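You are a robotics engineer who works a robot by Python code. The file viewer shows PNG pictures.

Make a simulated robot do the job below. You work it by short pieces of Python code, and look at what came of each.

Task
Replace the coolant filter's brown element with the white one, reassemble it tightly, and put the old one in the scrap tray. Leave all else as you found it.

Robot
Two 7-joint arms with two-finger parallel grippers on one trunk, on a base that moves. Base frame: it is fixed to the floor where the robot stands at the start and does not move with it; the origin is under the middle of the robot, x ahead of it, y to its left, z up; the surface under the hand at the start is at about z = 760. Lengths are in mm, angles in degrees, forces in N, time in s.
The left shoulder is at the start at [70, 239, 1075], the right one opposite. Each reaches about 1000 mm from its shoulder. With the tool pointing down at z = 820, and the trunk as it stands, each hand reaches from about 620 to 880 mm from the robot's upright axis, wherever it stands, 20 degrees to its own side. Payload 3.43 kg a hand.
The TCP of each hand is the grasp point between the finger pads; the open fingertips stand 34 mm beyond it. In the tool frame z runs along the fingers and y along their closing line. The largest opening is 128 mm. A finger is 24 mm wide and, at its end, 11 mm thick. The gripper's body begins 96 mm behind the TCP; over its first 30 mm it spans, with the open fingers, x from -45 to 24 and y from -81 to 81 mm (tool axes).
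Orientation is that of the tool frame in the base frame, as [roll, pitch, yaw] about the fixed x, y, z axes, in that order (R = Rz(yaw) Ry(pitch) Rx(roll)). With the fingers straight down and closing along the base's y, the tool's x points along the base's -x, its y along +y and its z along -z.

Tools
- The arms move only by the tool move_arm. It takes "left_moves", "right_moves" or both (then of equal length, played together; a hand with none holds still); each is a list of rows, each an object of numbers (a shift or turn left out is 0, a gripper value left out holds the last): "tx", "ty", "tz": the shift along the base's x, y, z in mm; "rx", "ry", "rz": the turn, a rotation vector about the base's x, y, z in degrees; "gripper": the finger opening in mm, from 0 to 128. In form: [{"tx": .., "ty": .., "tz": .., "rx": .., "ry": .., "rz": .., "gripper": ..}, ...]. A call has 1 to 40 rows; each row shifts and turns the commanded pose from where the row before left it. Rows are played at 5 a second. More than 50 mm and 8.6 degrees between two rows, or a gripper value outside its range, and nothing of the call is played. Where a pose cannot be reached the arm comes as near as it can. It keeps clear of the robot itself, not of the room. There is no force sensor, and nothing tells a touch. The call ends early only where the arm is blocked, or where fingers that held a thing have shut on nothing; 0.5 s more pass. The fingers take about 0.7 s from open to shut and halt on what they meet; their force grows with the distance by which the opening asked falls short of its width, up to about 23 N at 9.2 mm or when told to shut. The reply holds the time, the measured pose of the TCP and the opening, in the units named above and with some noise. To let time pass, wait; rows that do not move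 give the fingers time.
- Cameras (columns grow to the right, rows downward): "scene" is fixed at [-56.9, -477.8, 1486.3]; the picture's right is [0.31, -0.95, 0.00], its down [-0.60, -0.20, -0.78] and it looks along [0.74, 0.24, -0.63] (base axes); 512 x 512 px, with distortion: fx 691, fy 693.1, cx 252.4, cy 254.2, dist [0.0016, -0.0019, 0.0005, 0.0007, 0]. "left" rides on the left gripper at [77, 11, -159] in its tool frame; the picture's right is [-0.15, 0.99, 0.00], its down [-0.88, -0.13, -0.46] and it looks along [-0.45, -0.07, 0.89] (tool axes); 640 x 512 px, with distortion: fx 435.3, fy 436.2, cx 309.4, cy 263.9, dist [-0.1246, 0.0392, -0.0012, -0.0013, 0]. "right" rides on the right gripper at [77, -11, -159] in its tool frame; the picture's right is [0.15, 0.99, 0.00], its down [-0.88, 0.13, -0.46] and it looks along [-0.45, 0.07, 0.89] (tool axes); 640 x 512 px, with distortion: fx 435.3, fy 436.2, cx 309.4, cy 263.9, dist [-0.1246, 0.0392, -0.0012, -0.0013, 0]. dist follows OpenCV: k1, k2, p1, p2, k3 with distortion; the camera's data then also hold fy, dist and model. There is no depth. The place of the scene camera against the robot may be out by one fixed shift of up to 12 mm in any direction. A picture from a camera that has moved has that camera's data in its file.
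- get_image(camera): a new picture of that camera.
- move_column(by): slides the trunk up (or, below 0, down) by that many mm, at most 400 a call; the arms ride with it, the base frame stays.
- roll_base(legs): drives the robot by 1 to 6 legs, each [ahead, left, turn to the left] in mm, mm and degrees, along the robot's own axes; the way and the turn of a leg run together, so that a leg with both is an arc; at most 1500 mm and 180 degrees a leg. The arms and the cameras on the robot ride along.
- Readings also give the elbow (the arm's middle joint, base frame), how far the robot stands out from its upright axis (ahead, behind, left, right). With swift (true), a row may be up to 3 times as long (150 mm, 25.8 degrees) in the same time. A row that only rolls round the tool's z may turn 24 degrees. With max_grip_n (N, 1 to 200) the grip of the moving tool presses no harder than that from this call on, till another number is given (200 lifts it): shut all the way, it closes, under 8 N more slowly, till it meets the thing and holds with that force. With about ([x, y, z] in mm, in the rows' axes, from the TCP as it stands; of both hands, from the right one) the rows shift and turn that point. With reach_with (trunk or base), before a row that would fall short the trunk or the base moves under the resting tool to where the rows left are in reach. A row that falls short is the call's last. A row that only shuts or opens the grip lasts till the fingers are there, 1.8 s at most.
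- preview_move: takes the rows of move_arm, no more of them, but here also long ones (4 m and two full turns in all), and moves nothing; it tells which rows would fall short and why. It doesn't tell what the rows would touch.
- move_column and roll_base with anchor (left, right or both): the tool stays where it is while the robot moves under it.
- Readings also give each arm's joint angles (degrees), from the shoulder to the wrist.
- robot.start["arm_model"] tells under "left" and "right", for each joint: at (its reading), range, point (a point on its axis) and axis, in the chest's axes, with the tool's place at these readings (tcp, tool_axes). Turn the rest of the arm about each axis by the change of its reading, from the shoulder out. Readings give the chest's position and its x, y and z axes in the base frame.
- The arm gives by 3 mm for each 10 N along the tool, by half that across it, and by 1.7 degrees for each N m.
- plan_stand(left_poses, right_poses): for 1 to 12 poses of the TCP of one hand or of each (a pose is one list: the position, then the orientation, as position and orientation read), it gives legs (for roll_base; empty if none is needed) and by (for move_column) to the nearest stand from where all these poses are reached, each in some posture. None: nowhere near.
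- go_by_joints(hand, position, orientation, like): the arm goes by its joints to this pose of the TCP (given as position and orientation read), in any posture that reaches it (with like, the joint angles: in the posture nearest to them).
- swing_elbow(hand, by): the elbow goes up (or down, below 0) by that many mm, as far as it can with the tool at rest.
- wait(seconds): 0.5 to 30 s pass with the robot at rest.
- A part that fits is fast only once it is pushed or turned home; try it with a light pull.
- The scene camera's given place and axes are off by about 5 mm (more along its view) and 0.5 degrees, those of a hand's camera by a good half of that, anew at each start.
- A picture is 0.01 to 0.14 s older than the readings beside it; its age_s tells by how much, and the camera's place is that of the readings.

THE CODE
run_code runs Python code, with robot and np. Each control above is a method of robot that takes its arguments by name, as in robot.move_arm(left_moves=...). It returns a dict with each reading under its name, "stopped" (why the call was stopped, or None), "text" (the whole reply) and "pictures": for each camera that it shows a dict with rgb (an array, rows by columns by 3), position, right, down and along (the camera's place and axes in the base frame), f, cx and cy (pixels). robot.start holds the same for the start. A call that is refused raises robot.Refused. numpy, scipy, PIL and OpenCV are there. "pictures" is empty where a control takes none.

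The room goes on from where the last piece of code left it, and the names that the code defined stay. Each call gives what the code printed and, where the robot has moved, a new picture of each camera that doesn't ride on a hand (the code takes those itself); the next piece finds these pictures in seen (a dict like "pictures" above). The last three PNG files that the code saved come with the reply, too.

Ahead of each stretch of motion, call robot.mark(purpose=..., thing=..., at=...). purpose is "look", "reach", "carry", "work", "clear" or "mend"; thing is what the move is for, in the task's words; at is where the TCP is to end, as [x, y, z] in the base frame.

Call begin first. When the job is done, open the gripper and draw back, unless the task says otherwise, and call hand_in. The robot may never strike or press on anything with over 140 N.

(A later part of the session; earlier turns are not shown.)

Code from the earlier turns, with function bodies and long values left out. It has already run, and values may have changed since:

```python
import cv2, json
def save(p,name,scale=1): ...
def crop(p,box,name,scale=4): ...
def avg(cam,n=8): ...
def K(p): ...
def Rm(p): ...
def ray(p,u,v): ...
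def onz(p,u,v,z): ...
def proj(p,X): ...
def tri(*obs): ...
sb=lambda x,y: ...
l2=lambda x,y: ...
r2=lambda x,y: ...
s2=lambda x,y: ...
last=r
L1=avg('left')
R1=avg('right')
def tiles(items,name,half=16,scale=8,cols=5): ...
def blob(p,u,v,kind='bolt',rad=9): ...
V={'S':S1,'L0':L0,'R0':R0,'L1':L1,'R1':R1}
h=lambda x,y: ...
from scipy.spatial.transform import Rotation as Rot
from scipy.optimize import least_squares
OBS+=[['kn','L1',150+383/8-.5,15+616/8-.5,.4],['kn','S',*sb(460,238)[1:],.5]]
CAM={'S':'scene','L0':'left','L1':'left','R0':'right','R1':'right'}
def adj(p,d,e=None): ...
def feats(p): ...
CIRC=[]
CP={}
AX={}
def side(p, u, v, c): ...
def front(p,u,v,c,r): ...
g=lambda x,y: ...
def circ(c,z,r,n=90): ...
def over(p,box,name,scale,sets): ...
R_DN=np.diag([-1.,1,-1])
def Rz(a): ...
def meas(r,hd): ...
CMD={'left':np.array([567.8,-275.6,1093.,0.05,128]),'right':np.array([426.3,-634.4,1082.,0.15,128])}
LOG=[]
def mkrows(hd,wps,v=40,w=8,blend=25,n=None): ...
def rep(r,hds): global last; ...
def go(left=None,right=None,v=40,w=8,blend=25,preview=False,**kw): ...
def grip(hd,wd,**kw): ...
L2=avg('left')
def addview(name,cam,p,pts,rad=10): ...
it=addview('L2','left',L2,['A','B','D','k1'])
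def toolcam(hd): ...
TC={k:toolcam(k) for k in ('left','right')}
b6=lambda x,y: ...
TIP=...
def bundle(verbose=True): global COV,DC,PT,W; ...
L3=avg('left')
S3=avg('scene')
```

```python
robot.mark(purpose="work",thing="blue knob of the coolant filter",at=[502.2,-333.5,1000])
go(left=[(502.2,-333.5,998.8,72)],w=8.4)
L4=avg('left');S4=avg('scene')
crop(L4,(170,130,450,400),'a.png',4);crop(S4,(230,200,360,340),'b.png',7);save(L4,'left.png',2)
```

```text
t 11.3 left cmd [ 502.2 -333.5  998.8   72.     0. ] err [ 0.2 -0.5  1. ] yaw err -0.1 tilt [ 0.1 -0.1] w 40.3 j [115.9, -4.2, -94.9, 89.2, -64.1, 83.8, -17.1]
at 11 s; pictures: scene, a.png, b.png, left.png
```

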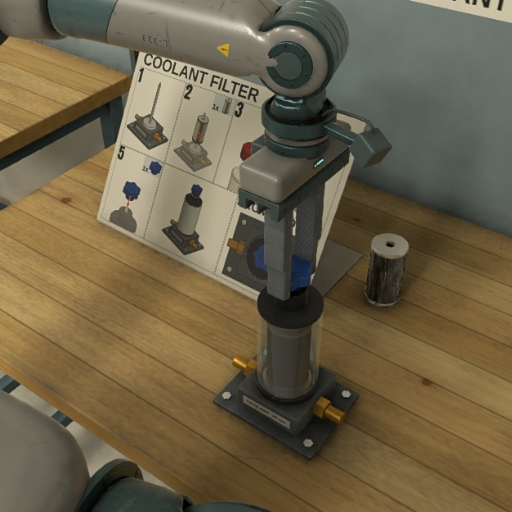

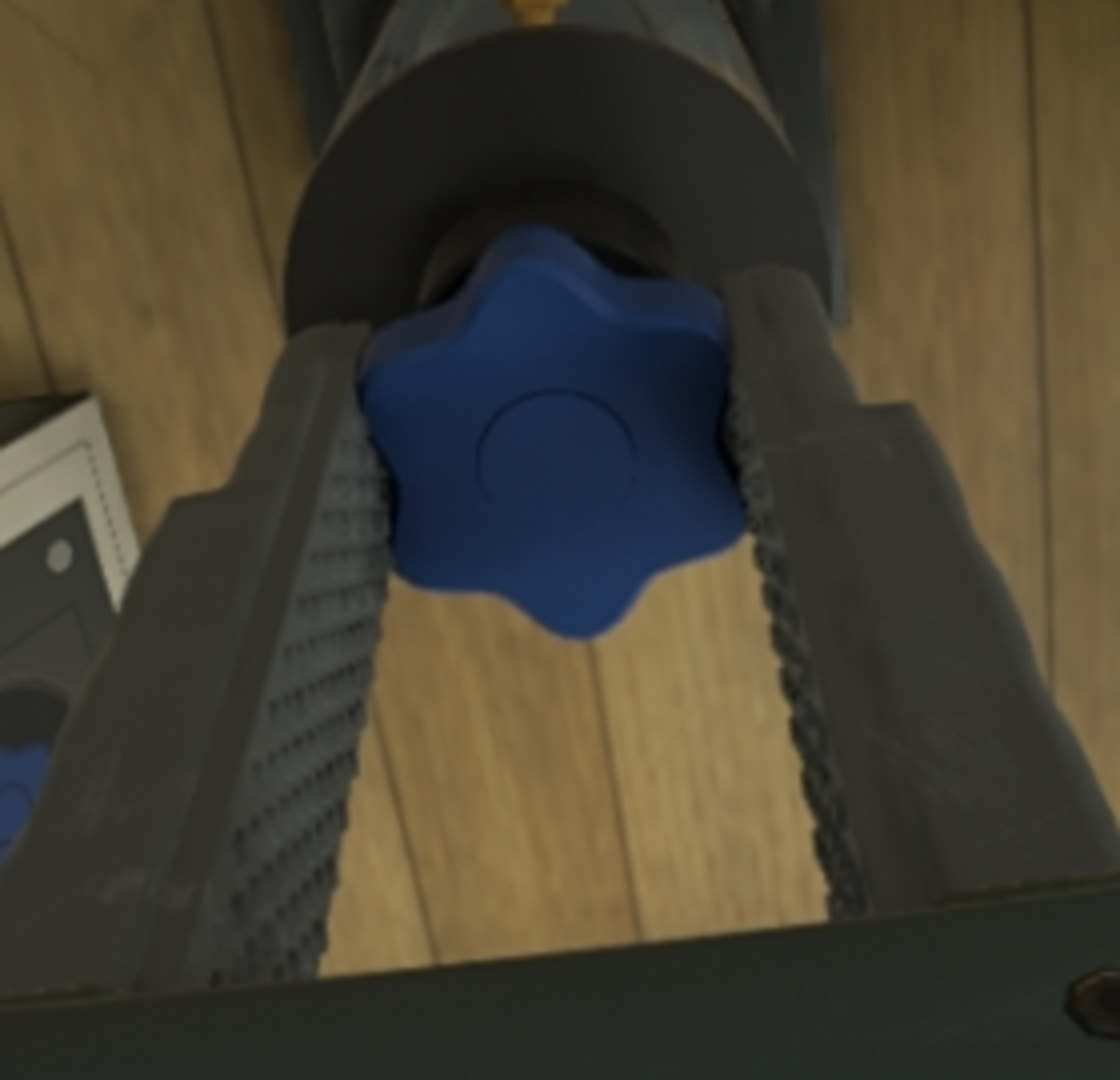

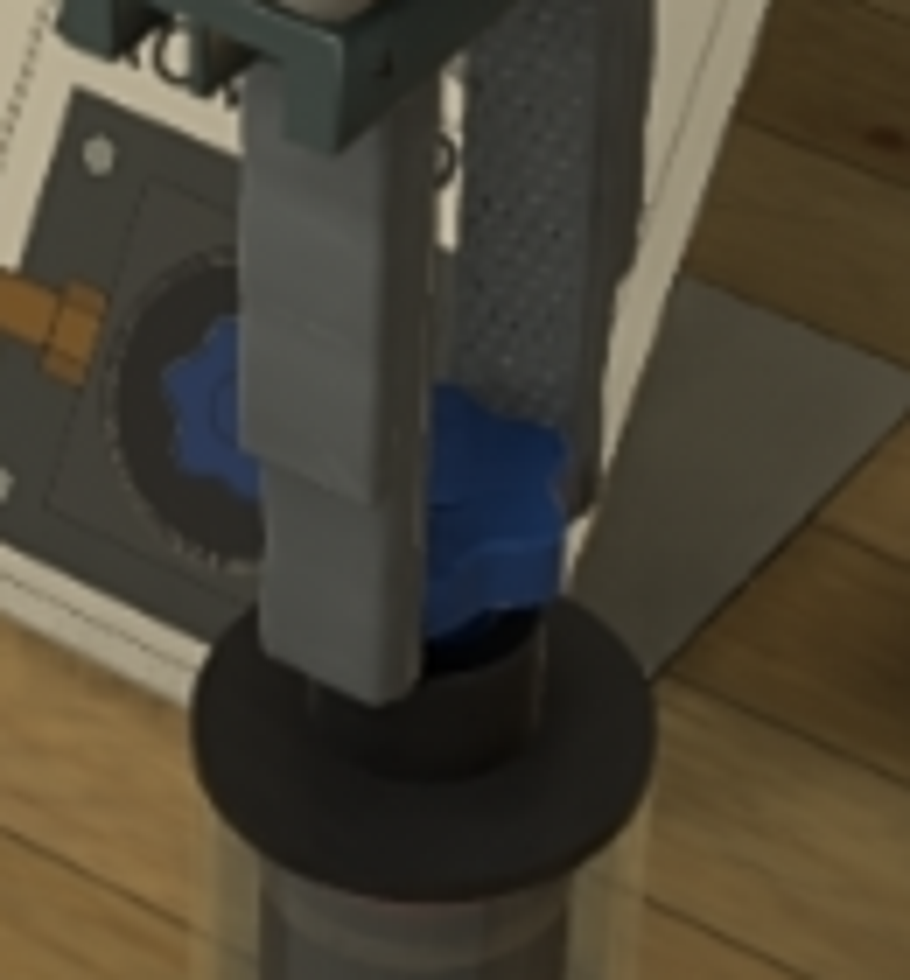

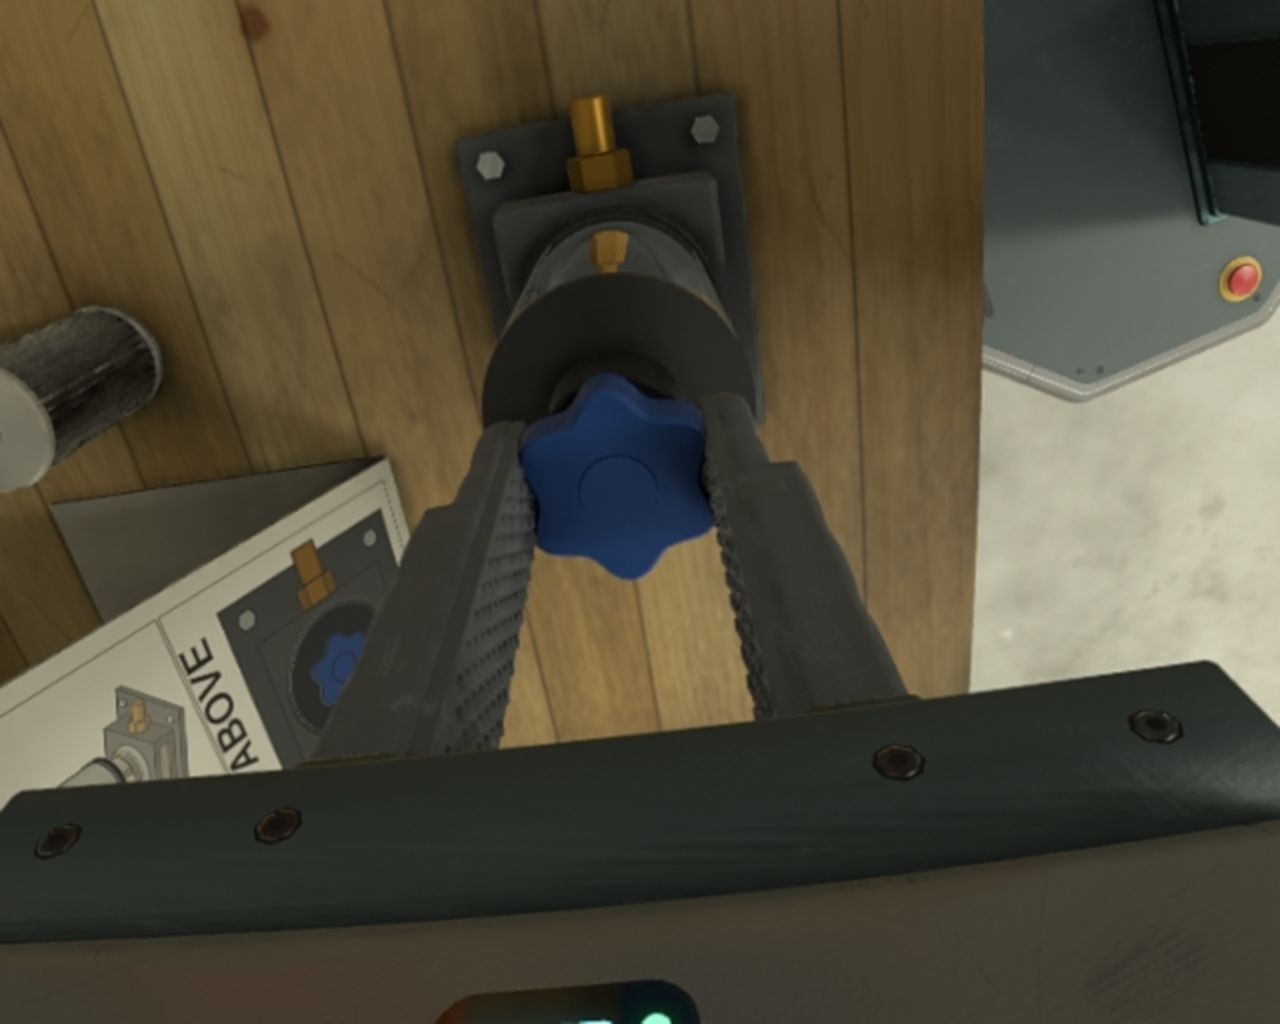

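```python
go(left=[(502.0,-333.5,1002.3,252)],w=8.4)
L5=avg('left');S5=avg('scene')
crop(L5,(170,130,450,400),'a.png',4);crop(S5,(230,200,360,340),'b.png',7);save(L5,'left.png',2)
```

```text
t 16.4 left cmd [ 502.  -333.5 1002.3  252.     0. ] err [ 0.   0.3 -1.9] yaw err 0.0 tilt [0.  0.1] w 40.3 j [139.9, -12.6, -123.8, 89.2, -30.7, 60.8, 140.8]
at 16 s; pictures: scene, a.png, b.png, left.png
```

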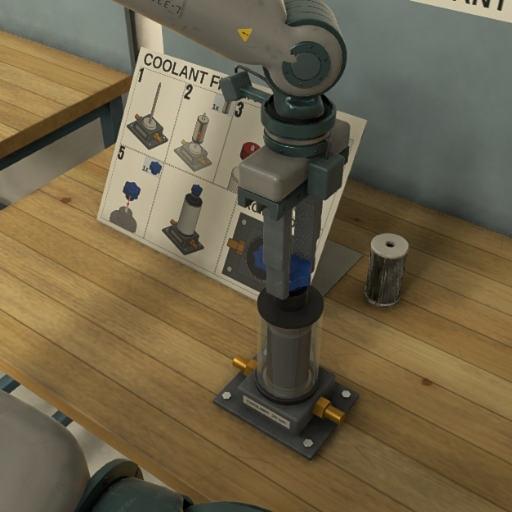

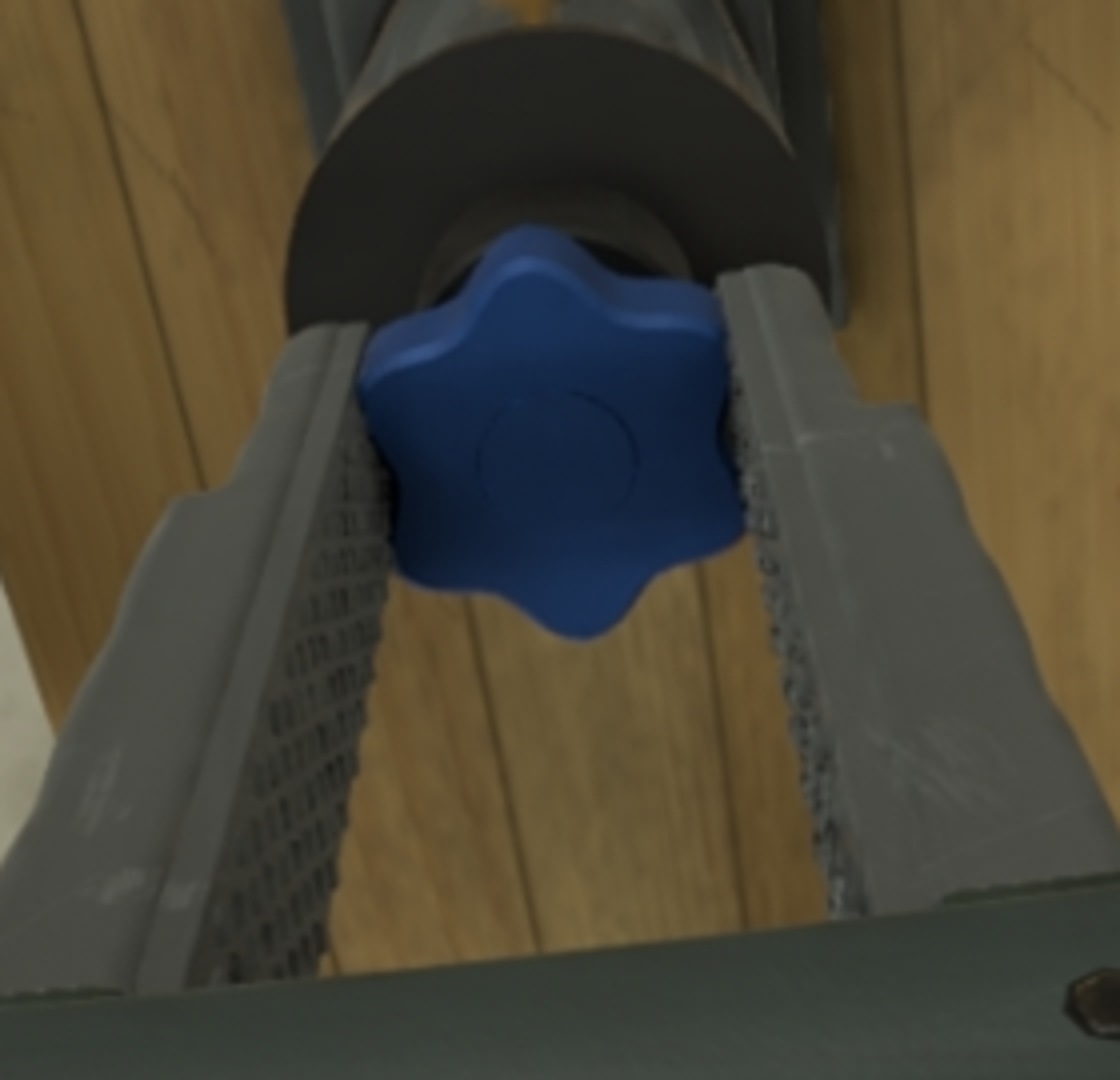

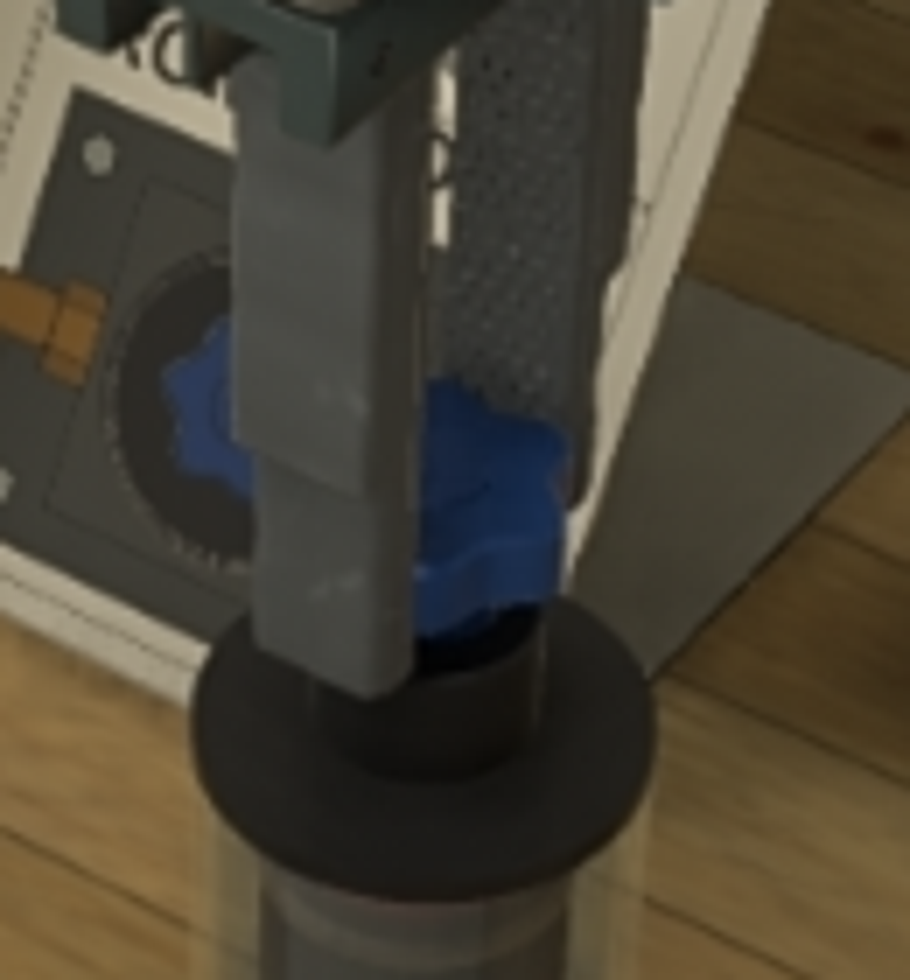

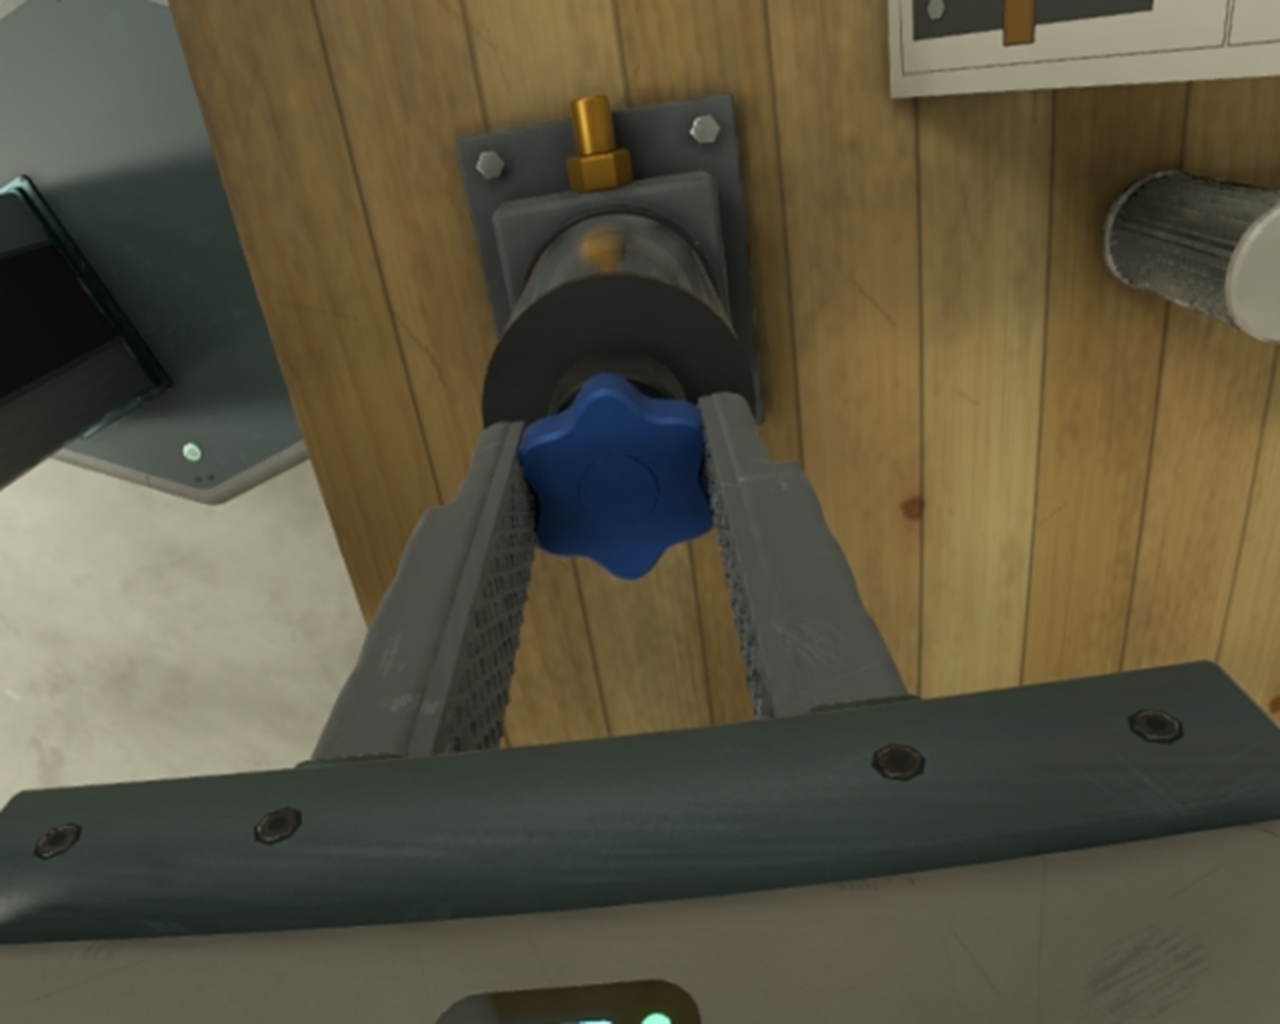

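```python
def rollrows(a,w=22):
    def prof(n): k=np.arange(n);return np.minimum(1,np.minimum(k+1,n-k)/2.5)
    m=1
    while prof(m).sum()*w<abs(a): m+=1
    return [dict(rz=float(x)) for x in prof(m)/prof(m).sum()*a]
def play(hd,rows,**kw):
    t=robot.preview_move(**{hd+'_moves':rows})['text']
    if 'fall short' in t: raise Exception(t)
    r=robot.move_arm(**{hd+'_moves':rows},**kw)
    for q in rows:
        CMD[hd][:4]+=[q.get(k,0) for k in ('tx','ty','tz','rz')]
        if 'gripper' in q: CMD[hd][4]=q['gripper']
    rep(r,[hd])
    if r['stopped']: raise Exception('stopped')
    return r
play('left',[dict(tz=-2.8,gripper=62),dict()]+rollrows(-300)+[dict(gripper=0)])
L6=avg('left',4)
play('left',[dict(tz=3,rz=6)]+rollrows(294,18))
L7=avg('left');S7=avg('scene')
crop(L7,(170,130,450,400),'a.png',4);crop(S7,(230,200,360,340),'b.png',7)
```

```text
t 21.9 left cmd [ 502.  -333.5  999.5  -48.     0. ] err [-0.8 -0.4  2.6] yaw err 0.0 tilt [0. 0.] w 40.5 j [104.6, -4.7, -81.1, 88.9, -75.6, 97.6, -132.2]
t 26.2 left cmd [ 502.  -333.5 1002.5  252.     0. ] err [ 0.  -0.4  0.7] yaw err 0.3 tilt [ 0.  -0.2] w 40.5 j [139.4, -12.2, -123.1, 89.0, -31.4, 61.3, 141.6]
at 26 s; pictures: scene, a.png, b.png
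```

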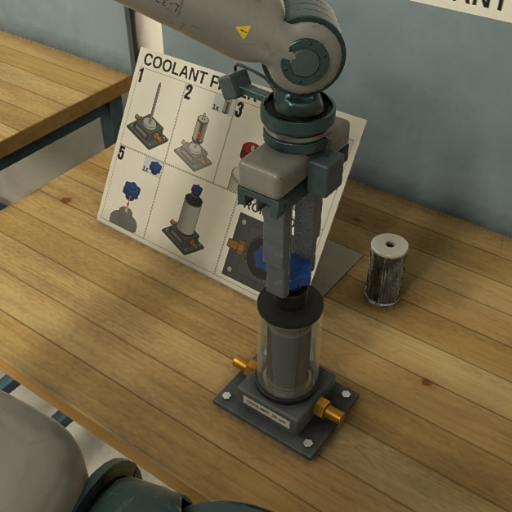

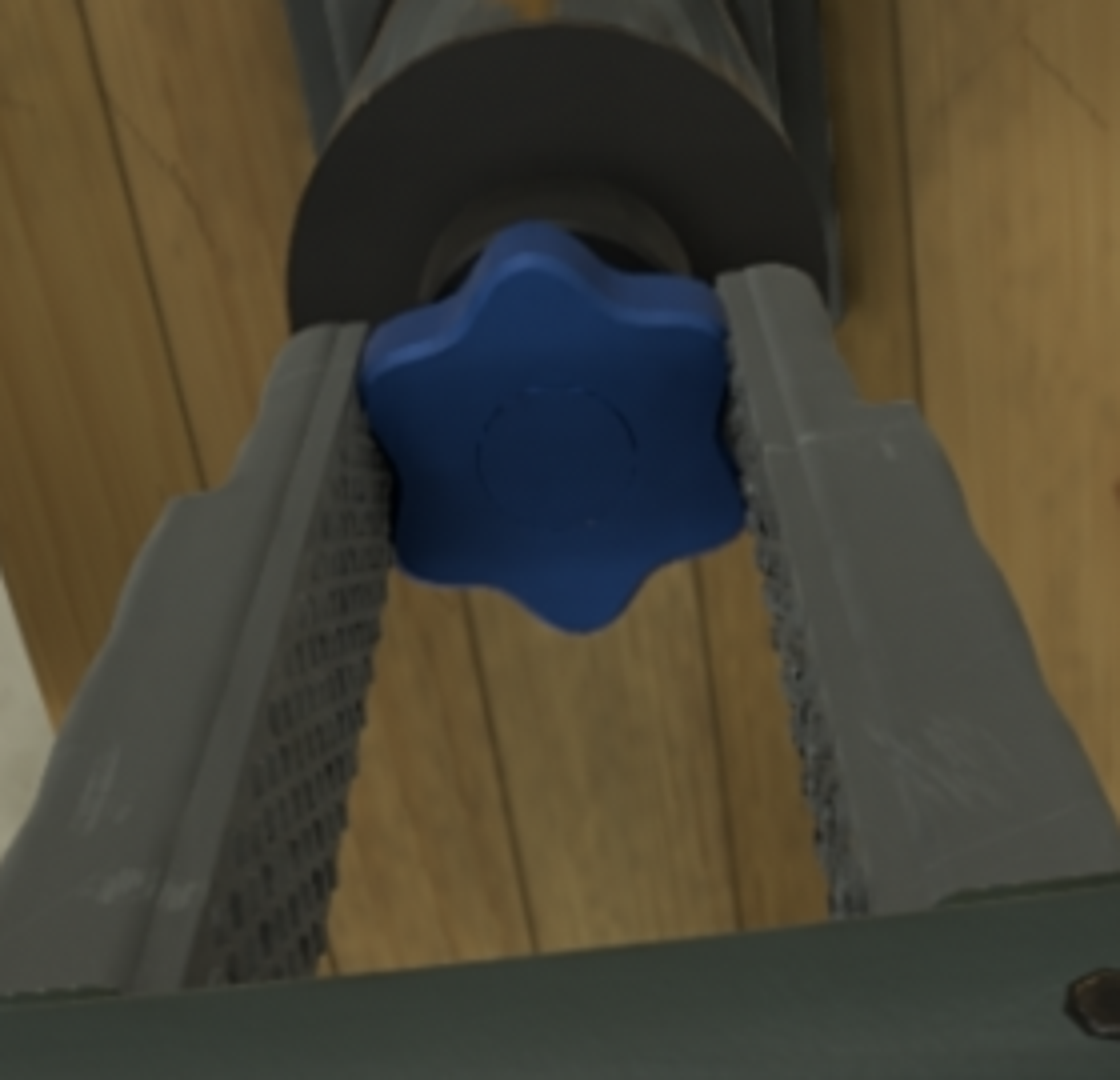

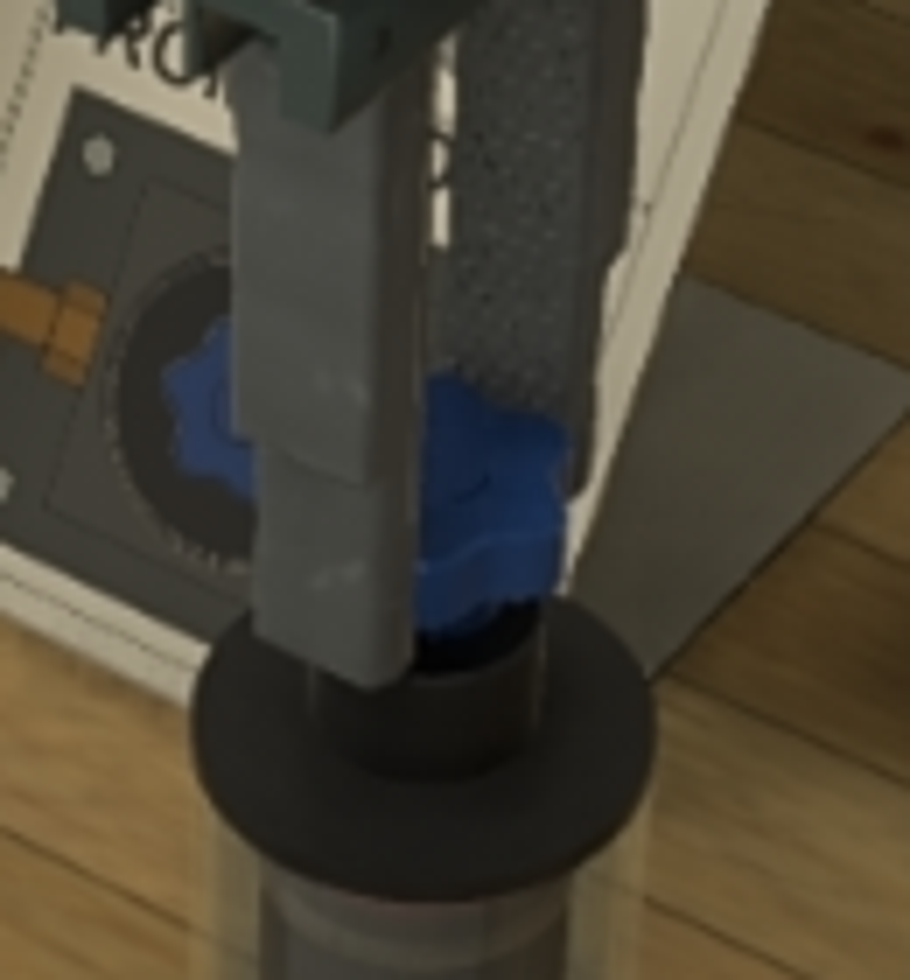

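```python
play('left',[dict(tz=-3,gripper=62),dict()]+rollrows(-300)+[dict(gripper=0)])
L8=avg('left',4)
play('left',[dict(tz=4,rz=6)]+rollrows(294,18))
L9=avg('left');S9=avg('scene')
print([p['position'][2]-159 for p in (L3,L4,L5,L6,L7,L8,L9)])
crop(L9,(170,130,450,400),'a.png',4);crop(S9,(230,200,360,340),'b.png',7)
```

```text
t 31.1 left cmd [ 502.  -333.5  999.5  -48.     0. ] err [-1.5 -0.6  2.3] yaw err 0.0 tilt [0.2 0.3] w 40.6 j [105.0, -4.9, -81.4, 88.8, -75.4, 97.6, -132.3]
t 35.4 left cmd [ 502.  -333.5 1003.5  252.     0. ] err [ 0.2  0.4 -0.2] yaw err -0.2 tilt [ 0.4 -0. ] w 40.6 j [139.2, -11.9, -122.3, 89.0, -32.6, 61.7, 142.2]
[np.float64(998.3), np.float64(999.7), np.float64(1000.8999999999999), np.float64(1001.5999999999999), np.float64(1002.5), np.float64(1001.5), np.float64(1003.5)]
at 35 s; pictures: scene, a.png, b.png
```

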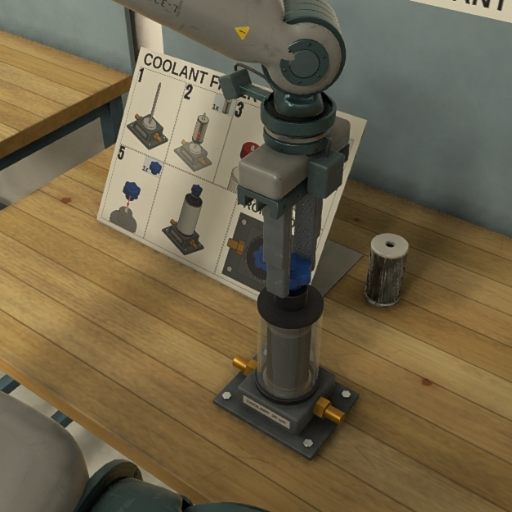

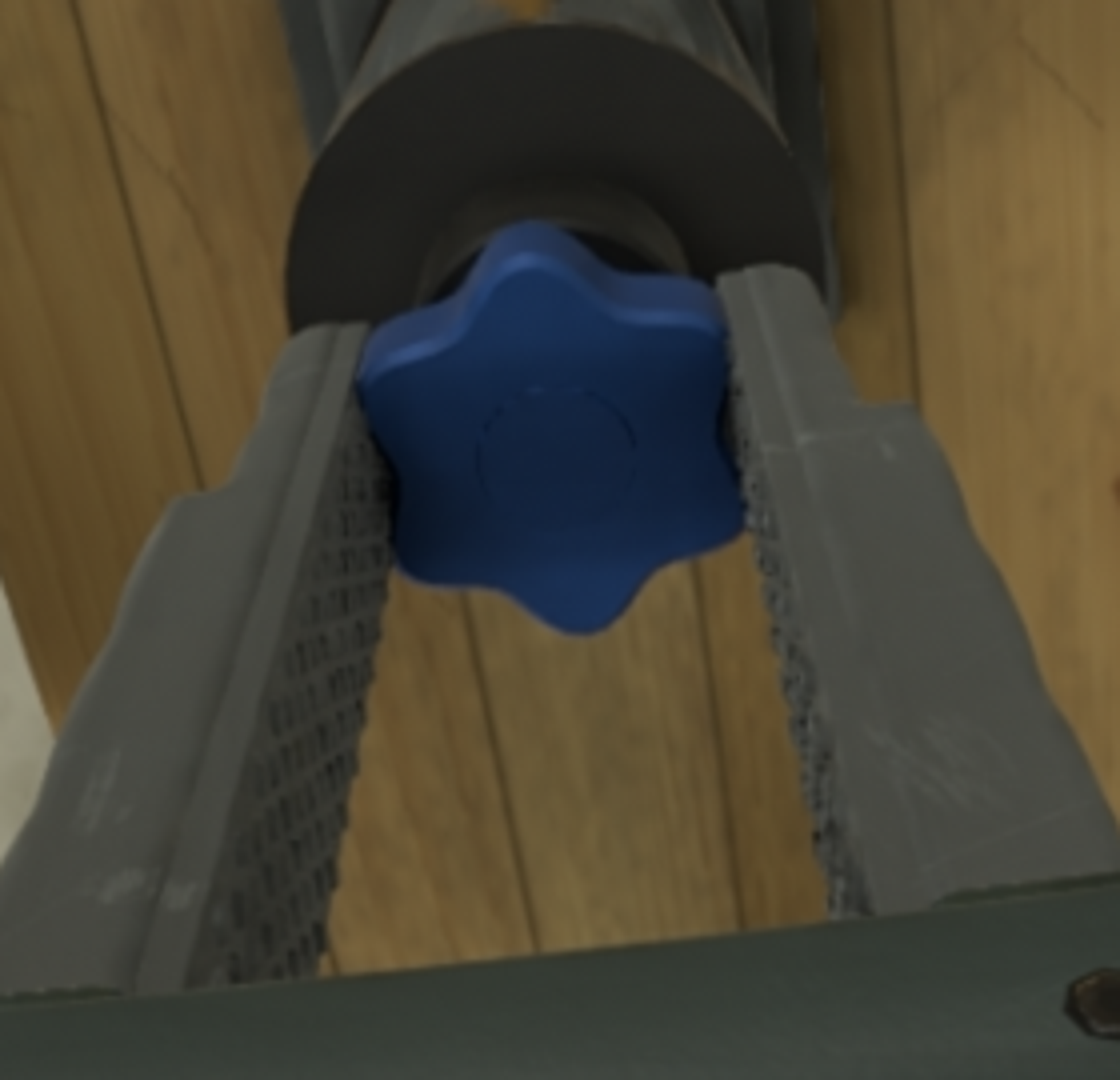

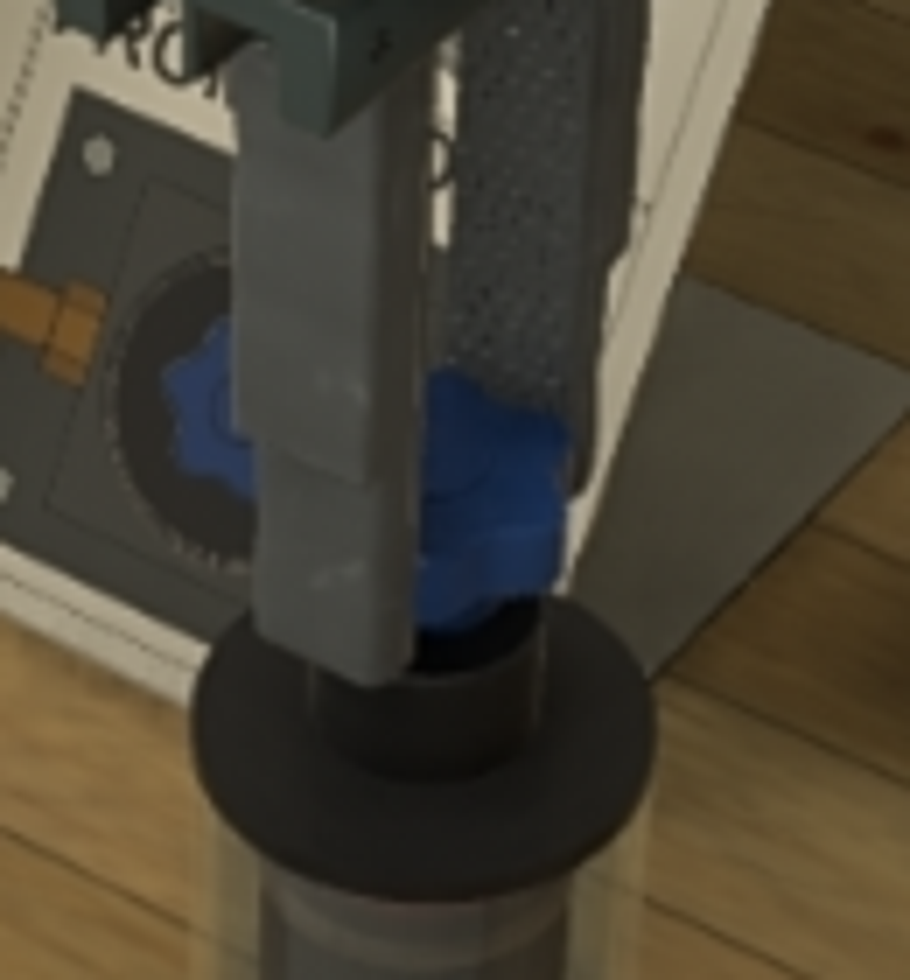

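```python
def unscrew():
    r1=play('left',[dict(tz=-3.3,gripper=62),dict()]+rollrows(-300)+[dict(gripper=0)]);a=avg('left',1)
    r2=play('left',[dict(tz=4.2,rz=6)]+rollrows(294,18));b=avg('left');s=avg('scene')
    print('rise',r2['left_position'][2]-r1['left_position'][2],b['position'][2]-a['position'][2])
    crop(b,(170,130,450,400),'a.png',3);crop(s,(230,200,360,340),'b.png',7);return b,s
L10,S10=unscrew()
```

```text
t 40.4 left cmd [ 502.  -333.5 1000.2  -48.     0. ] err [-0.5  0.2  2. ] yaw err 0.0 tilt [-0.1  0.3] w 40.8 j [104.4, -5.0, -80.7, 88.6, -75.8, 98.3, -132.2]
t 44.7 left cmd [ 502.  -333.5 1004.4  252.     0. ] err [-1.   1.6 -1.1] yaw err 0.4 tilt [0.1 0.3] w 40.8 j [139.2, -12.1, -122.5, 88.9, -32.3, 61.9, 142.4]
rise 1.099999999999909 2.0000000000002274
at 45 s; pictures: scene, a.png, b.png
```

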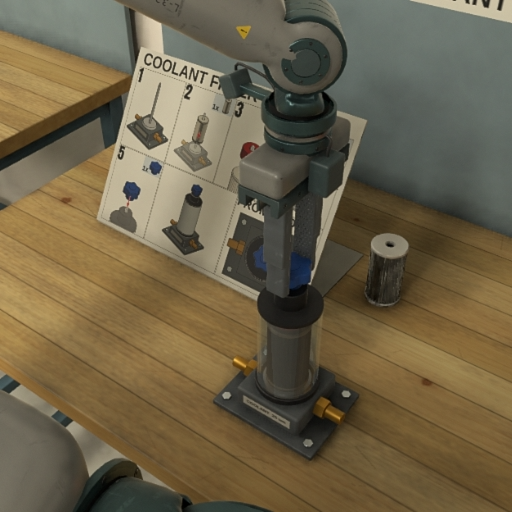

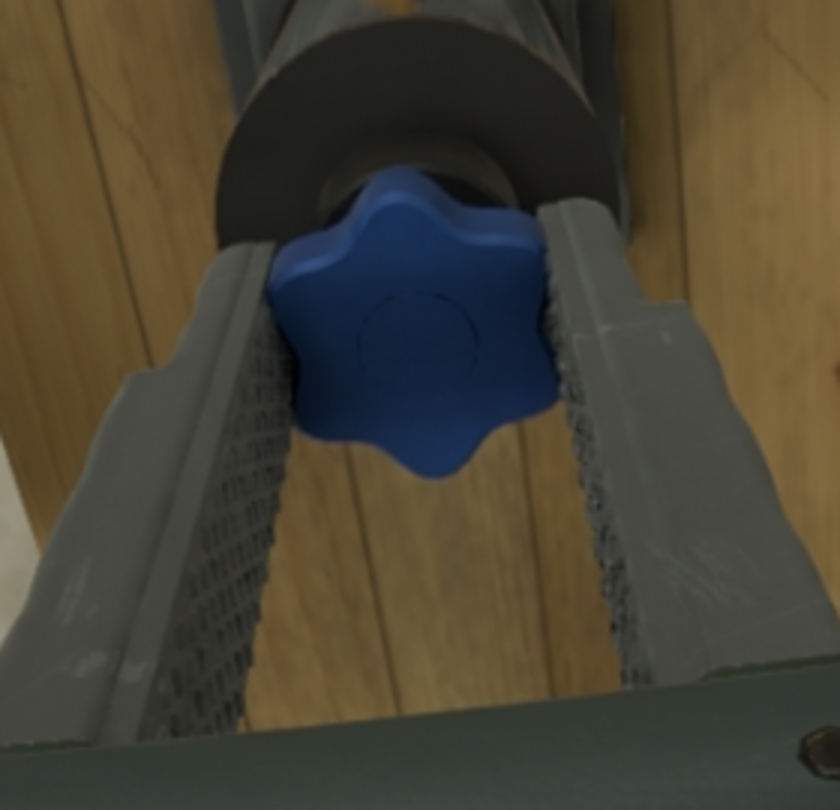

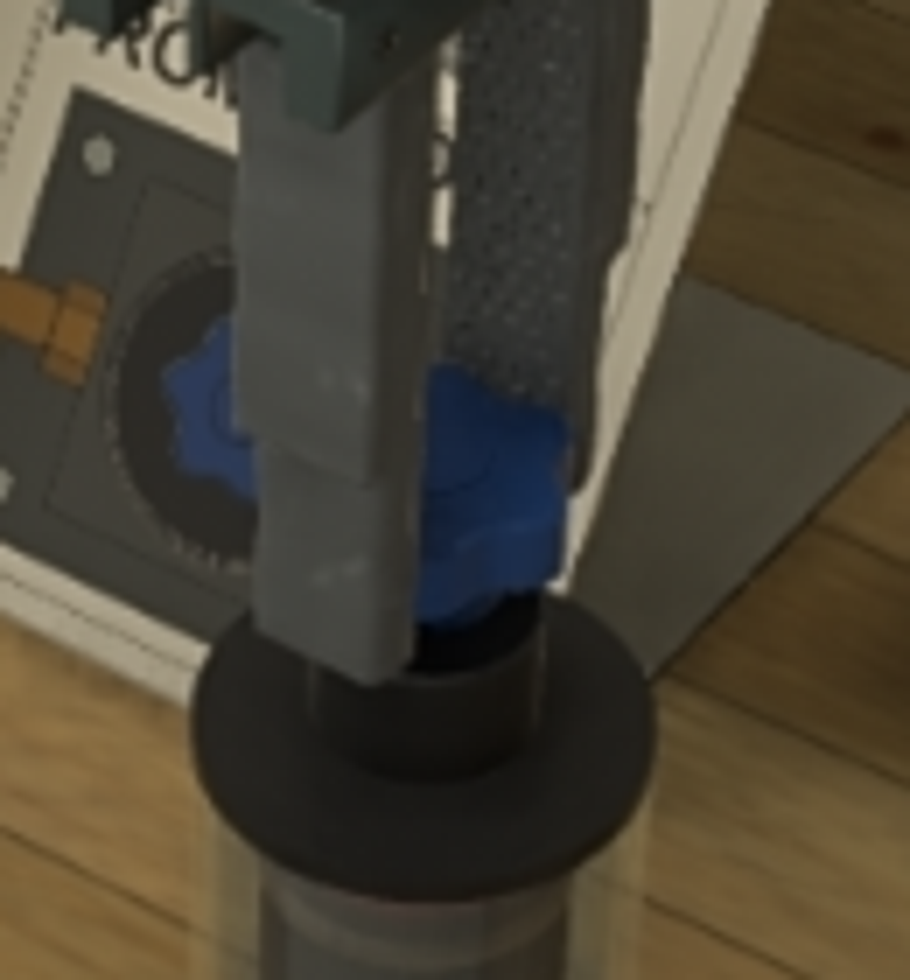

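```python
L11,S11=unscrew()
```

```text
t 49.2 left cmd [ 502.  -333.5 1001.1  -48.     0. ] err [-0.6 -0.6  2.2] yaw err 0.1 tilt [0.  0.3] w 40.3 j [104.7, -4.9, -80.9, 88.8, -75.6, 98.1, -132.0]
t 53.5 left cmd [ 502.  -333.5 1005.3  252.     0. ] err [-2.2  0.3  3.6] yaw err 0.6 tilt [0.2 0.3] w 40.3 j [139.4, -11.9, -122.2, 88.5, -32.2, 62.7, 142.5]
rise 5.600000000000023 5.100000000000136
at 54 s; pictures: scene, a.png, b.png
```

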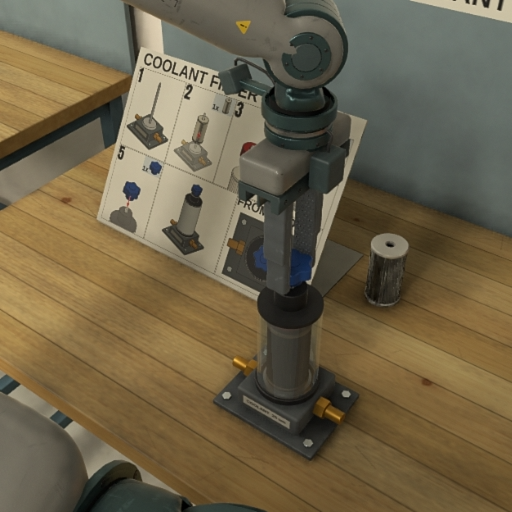

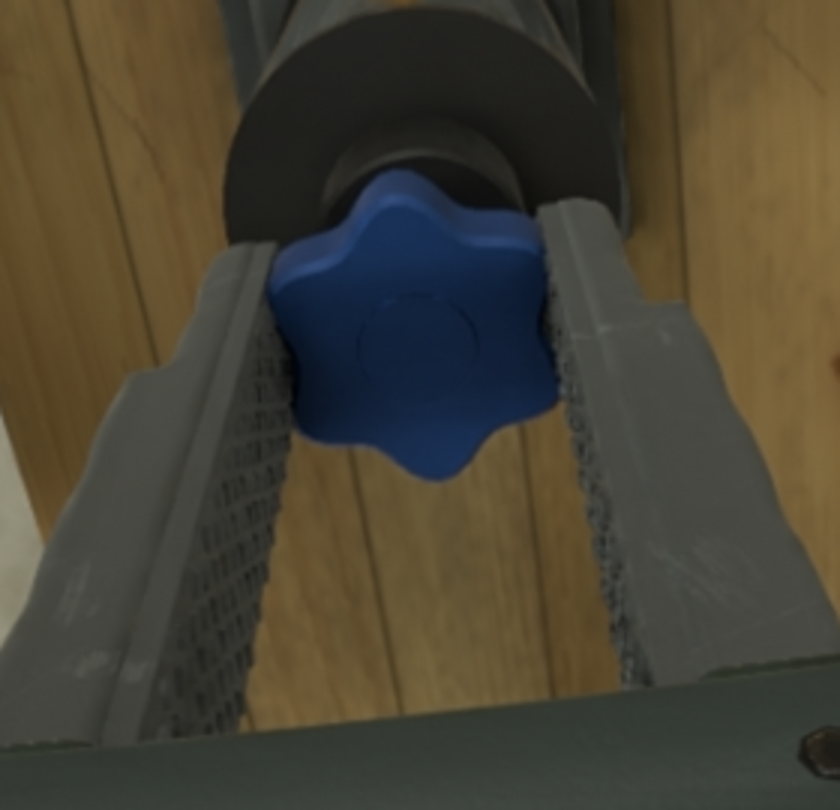

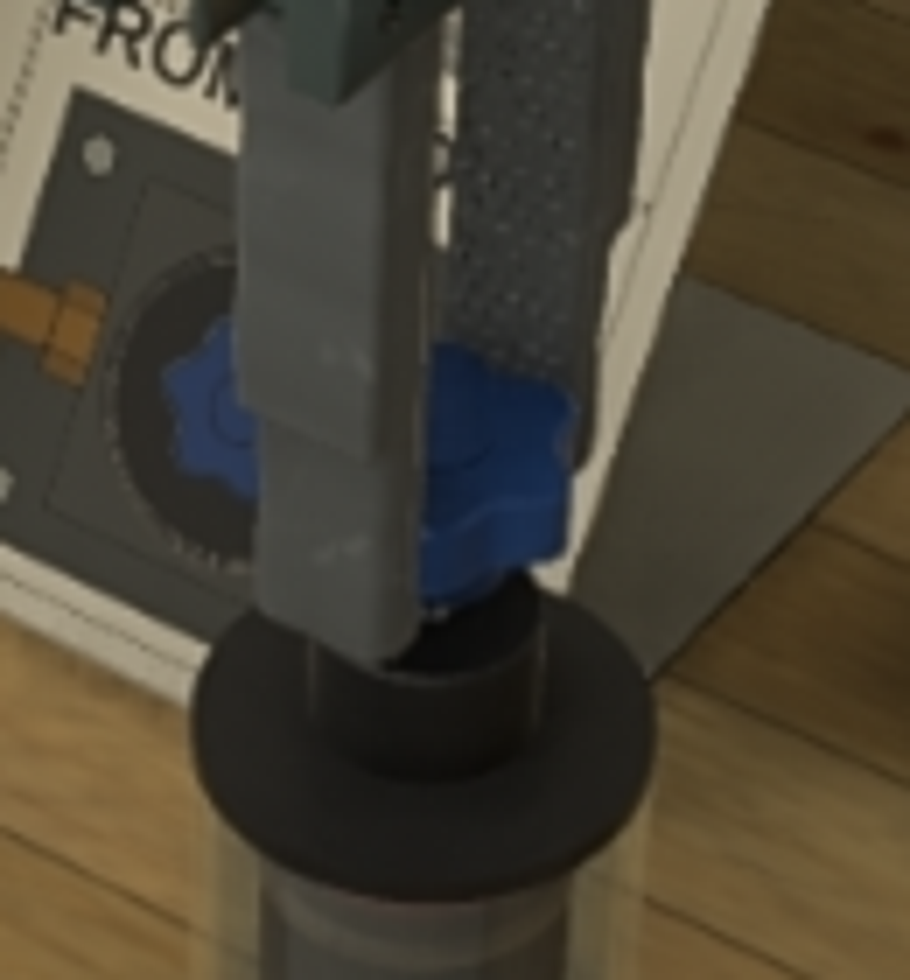

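```python
it=addview('L3','left',L3,['A','B','D','k1'],11)+addview('L4','left',L4,['B','C','k1','c1','c4'],11)+addview('L5','left',L5,['A','D','k1'],11)
for v,q in (('L3',(557,461)),('L4',(556,460)),('L5',(558,460))): pass
OBS.append(['kn','L3',170+557/4-.5,130+461/4-.5,.4])
bundle()
def ori(s): return Rot.from_rotvec(np.radians([s[5],s[6],0]))*Rot.from_euler('z',s[3],degrees=True)
for k in CMD: CMD[k]=np.r_[CMD[k][:5],0,0]
def mkrows(hd,wps,v=40,w=8,blend=25,n=None):
    P=[CMD[hd].copy()]
    for q in wps: P.append(np.array([P[-1][i] if (i>=len(q) or q[i] is None) else q[i] for i in range(7)],float))
    D=[P[0]]
    for i in range(1,len(P)-1):
        a,b,c=P[i-1:i+2];la=np.linalg.norm((b-a)[:3]);lc=np.linalg.norm((c-b)[:3]);bl=blend[i-1] if np.ndim(blend) else blend
        p=b+(a-b)*min(.5,bl/max(la,1e-6));q=b+(c-b)*min(.5,bl/max(lc,1e-6))
        D+=[(1-t)**2*p+2*t*(1-t)*b+t*t*q for t in np.linspace(0,1,9)]
    D=np.array(D+[P[-1]]);d=np.diff(D,axis=0)
    s=np.r_[0,np.cumsum(np.maximum(np.maximum(np.linalg.norm(d[:,:3],axis=1)/v,np.linalg.norm(d[:,[3,5,6]],axis=1)/w),1e-6))]
    def prof(n): k=np.arange(n);return np.minimum(1,np.minimum(k+1,n-k)/2.5)
    m=1
    while prof(m).sum()<s[-1]: m+=1
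    m=max(m,n or 0);pr=prof(m);t=np.r_[0,np.cumsum(pr)]/pr.sum()*s[-1]
    Q=np.array([np.interp(t,s,D[:,i]) for i in range(7)]).T;rows=[];gl=P[0][4]
    for j,(a,b) in enumerate(zip(Q[:-1],Q[1:])):
        e=b-a;rv=np.degrees((ori(b)*ori(a).inv()).as_rotvec())
        row=dict(tx=float(e[0]),ty=float(e[1]),tz=float(e[2]),rx=float(rv[0]),ry=float(rv[1]),rz=float(rv[2]))
        if abs(b[4]-gl)>=3 or (j==m-1 and abs(b[4]-gl)>1e-6): row['gripper']=float(np.clip(b[4],0,128));gl=b[4]
        rows.append(row)
    return rows,P[-1]
def mpose(r,hd): return np.array(r[hd+'_position']),Rot.from_euler('xyz',r[hd+'_orientation'],degrees=True).as_matrix()
def rep(r,hds):
    global last; last=r
    for hd in hds:
        p,R=mpose(r,hd);e=np.degrees((Rot.from_matrix(R@R_DN.T)*ori(CMD[hd]).inv()).as_rotvec());LOG.append((hd,CMD[hd].copy(),p,e,r))
        print('t',r['time'],hd,'cmd',CMD[hd],'err',p-CMD[hd][:3],'rot err',e,'w',r[hd+'_gripper_width'],'j',r[hd+'_joint angles'],'elbow',r[hd+'_elbow'],'chest z',r['chest position'][2])
    if r['stopped']: print('STOPPED',r['stopped'],r['text'])
def pv(hd,wps):
    P=[CMD[hd].copy()];rows=[]
    for q in wps: P.append(np.array([P[-1][i] if (i>=len(q) or q[i] is None) else q[i] for i in range(7)],float))
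    for a,b in zip(P[:-1],P[1:]):
        rows.append(dict(zip(['tx','ty','tz','rx','ry','rz'],map(float,np.r_[(b-a)[:3],np.degrees((ori(b)*ori(a).inv()).as_rotvec())]))))
    return rows
def lean(az,deg): # the wrist is displaced toward azimuth az
    a=np.radians(az);return (-np.sin(a)*deg,np.cos(a)*deg)
Cs=np.array([PT[k] for k in ('c1','c2','c3','c4')]);n=np.linalg.svd(Cs-Cs.mean(0))[2][2]
for u in [(367,120),(141,47)]:
    o,d=ray(W['S'],*u);print('card top',o+d*((Cs.mean(0)-o)@n)/(d@n))
LP=[(502,-333.5,1050),(540,-105,1060,232,None,*lean(52,38))]
RP=[(430,-620,1080),(502,-333.5,1035,-107.4,70)]
go(left=LP,right=RP,preview=True,blend=20)
def camat(hd,s):
    R=ori(s).as_matrix()@R_DN;t=adj(TC[hd],DC[hd]);q=dict(t);q['position']=s[:3]+R@t['position']
    for k in('right','down','along'): q[k]=R@t[k]
    return q
q=camat('left',mkrows('left',LP)[1]);print(q['position'],proj(q,[[502,-333,z] for z in (800,900,965,1065)]))
```

```text
A [-1.7  0.8]
B [-1.7  0.6]
D [-2.1  0.5]
k1 [-1.1  0.1]
B [2.  1.3]
C [2.4 1.5]
k1 [2.4 1.6]
c1 [1.9 1.8]
c4 [ 0.9 -0.3]
A [-1.2  2. ]
D [-1.  2.]
k1 [-0.2  1.5]
tip left [ 0.2  0.  -0.1  1.  -0.1  0.2 -0.3 -0.4]
tip left [ 0.1 -0.3  0.3 -0.3 -0.4  0.7  0.   0.1]
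tip right [ 0.1 -0.  -0.2 -0.   0.2 -0.2 -0.1  0.4]
L4 {'c4': (1.2, 1.5)}
scene [-4.32, 3.29, 6.01, -0.53, -0.05, 0.14] +- [2.35, 3.26, 2.38, 0.21, 0.17, 0.15]
left [0.52, 0.21, -4.95, 0.15, 0.04, -0.28] +- [0.34, 0.45, 1.05, 0.09, 0.08, 0.09]
right [1.07, -1.03, -1.99, 0.22, 0.1, -0.02] +- [0.56, 0.61, 1.03, 0.13, 0.13, 0.1]
tip [11.59, 0.54, 34.29] +- [0.12, 0.23, 0.68]
pA [475.29, -259.87, 769.76] +- [0.37, 0.38, 1.41]
pk1 [589.68, -503.13, 757.66] +- [0.58, 0.63, 1.6]
pk2 [763.79, -740.76, 757.67] +- [1.29, 1.27, 1.6]
pkn [501.12, -333.04, 985.75] +- [0.35, 0.4, 1.35]
pwh [739.41, -416.48, 856.96] +- [1.28, 0.74, 1.9]
cost 34.096957306288274
card top [ 793.4 -356.6 1016.8]
card top [ 927.2   46.2 1013.5]
16 every row is in reach
[ 649.8   15.9 1140.2] [[408.6 113. ]
 [428.2 187.5]
 [442.7 245.3]
 [467.5 351.1]]
at 54 s; pictures: scene
```

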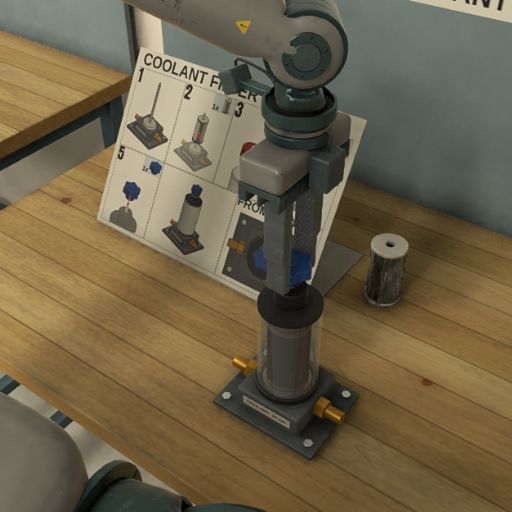

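```python
OBS=[o for o in OBS if not(o[0]=='c4' and o[1]=='L4')]
KNOB_FREE=(CMD['left'].copy(),np.array(last['left_position']))
robot.mark(purpose="carry",thing="blue knob of the coolant filter",at=[540,-105,1060])
LP=[(502,-333.5,1045),(540,-105,1060,232,None,*lean(52,38))]
RP=[(430,-610,1080,-15),(501.3,-333.1,1030,-107.4,70)]
go(left=LP,right=RP,blend=16)
L12=avg('left');R12=avg('right');S12=avg('scene')
save(L12,'left.png',2);save(R12,'right.png',2);crop(S12,(230,200,360,340),'b.png',7)
```

```text
t 55.1 left cmd [ 540.  -105.  1060.   232.     0.   -29.9   23.4] err [ -34.4 -196.2   -9.5] rot err [ 29.3 -14.6  16.5] w 0.0 j [139.0, -3.6, -119.5, 89.9, -30.8, 65.6, 136.2] elbow [382.2, 17.5, 1384.5] chest z 1074.0
t 55.1 right cmd [ 501.3 -333.1 1030.  -107.4   70.     0.     0. ] err [ -62.5 -239.3   43. ] rot err [ 0.2 -0.2 79.1] w 117.7 j [-5.4, 127.1, 19.9, 119.6, -51.9, 81.7, -116.4] elbow [144.8, -744.3, 1341.0] chest z 1074.0
STOPPED stopped in row 5 (left hand): the held thing left the tool; the commanded pose is now the measured one time: 55.1
left_position: [505.6, -301.2, 1050.5]
left_orientation: [-178.4, 5.4, 69.6]
left_gripper_width: 0.0
left_joint angles: [139.0, -3.6, -119.5, 89.9, -30.8, 65.6, 136.2]
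left_elbow: [382.2, 17.5, 1384.5]
right_position: [438.8, -572.4, 1073.0]
right_orientation: [179.8, -0.1, 151.7]
right_gripper_width: 117.7
right_joint angles: [-5.4, 127.1, 19.9, 119.6, -51.9, 81.7, -116.4]
right_elbow: [144.8, -744.3, 1341.0]
left joints allow a turn about the tool's z of: [330.0, -60.0]
right joints allow a turn about the tool's z of: [300.0, -60.0]
trunk travel left (down, up): [-554.0, 386.0]
robot x, y, heading: [19.5, -168.6, -0.1]
stands out: [563.0, 299.0, 302.0, 667.0]
chest position: [23.0, -172.6, 1074.0]
chest axes: [[1.0, 0.0, -0.0026], [0.0, 1.0, 0.0029], [0.0026, -0.0029, 1.0]]
stopped in row 5 (left hand): the held thing left the tool; the commanded pose is now the measured one
Traceback (most recent call last):
  File "code21", line 7, in <module>
    go(left=LP,right=RP,blend=16)
    ~~^^^^^^^^^^^^^^^^^^^^^^^^^^^
  File "code9", line 46, in go
    if r['stopped']: raise Exception('stopped')
                     ^^^^^^^^^^^^^^^^^^^^^^^^^^
Exception: stopped
at 55 s; pictures: scene
```

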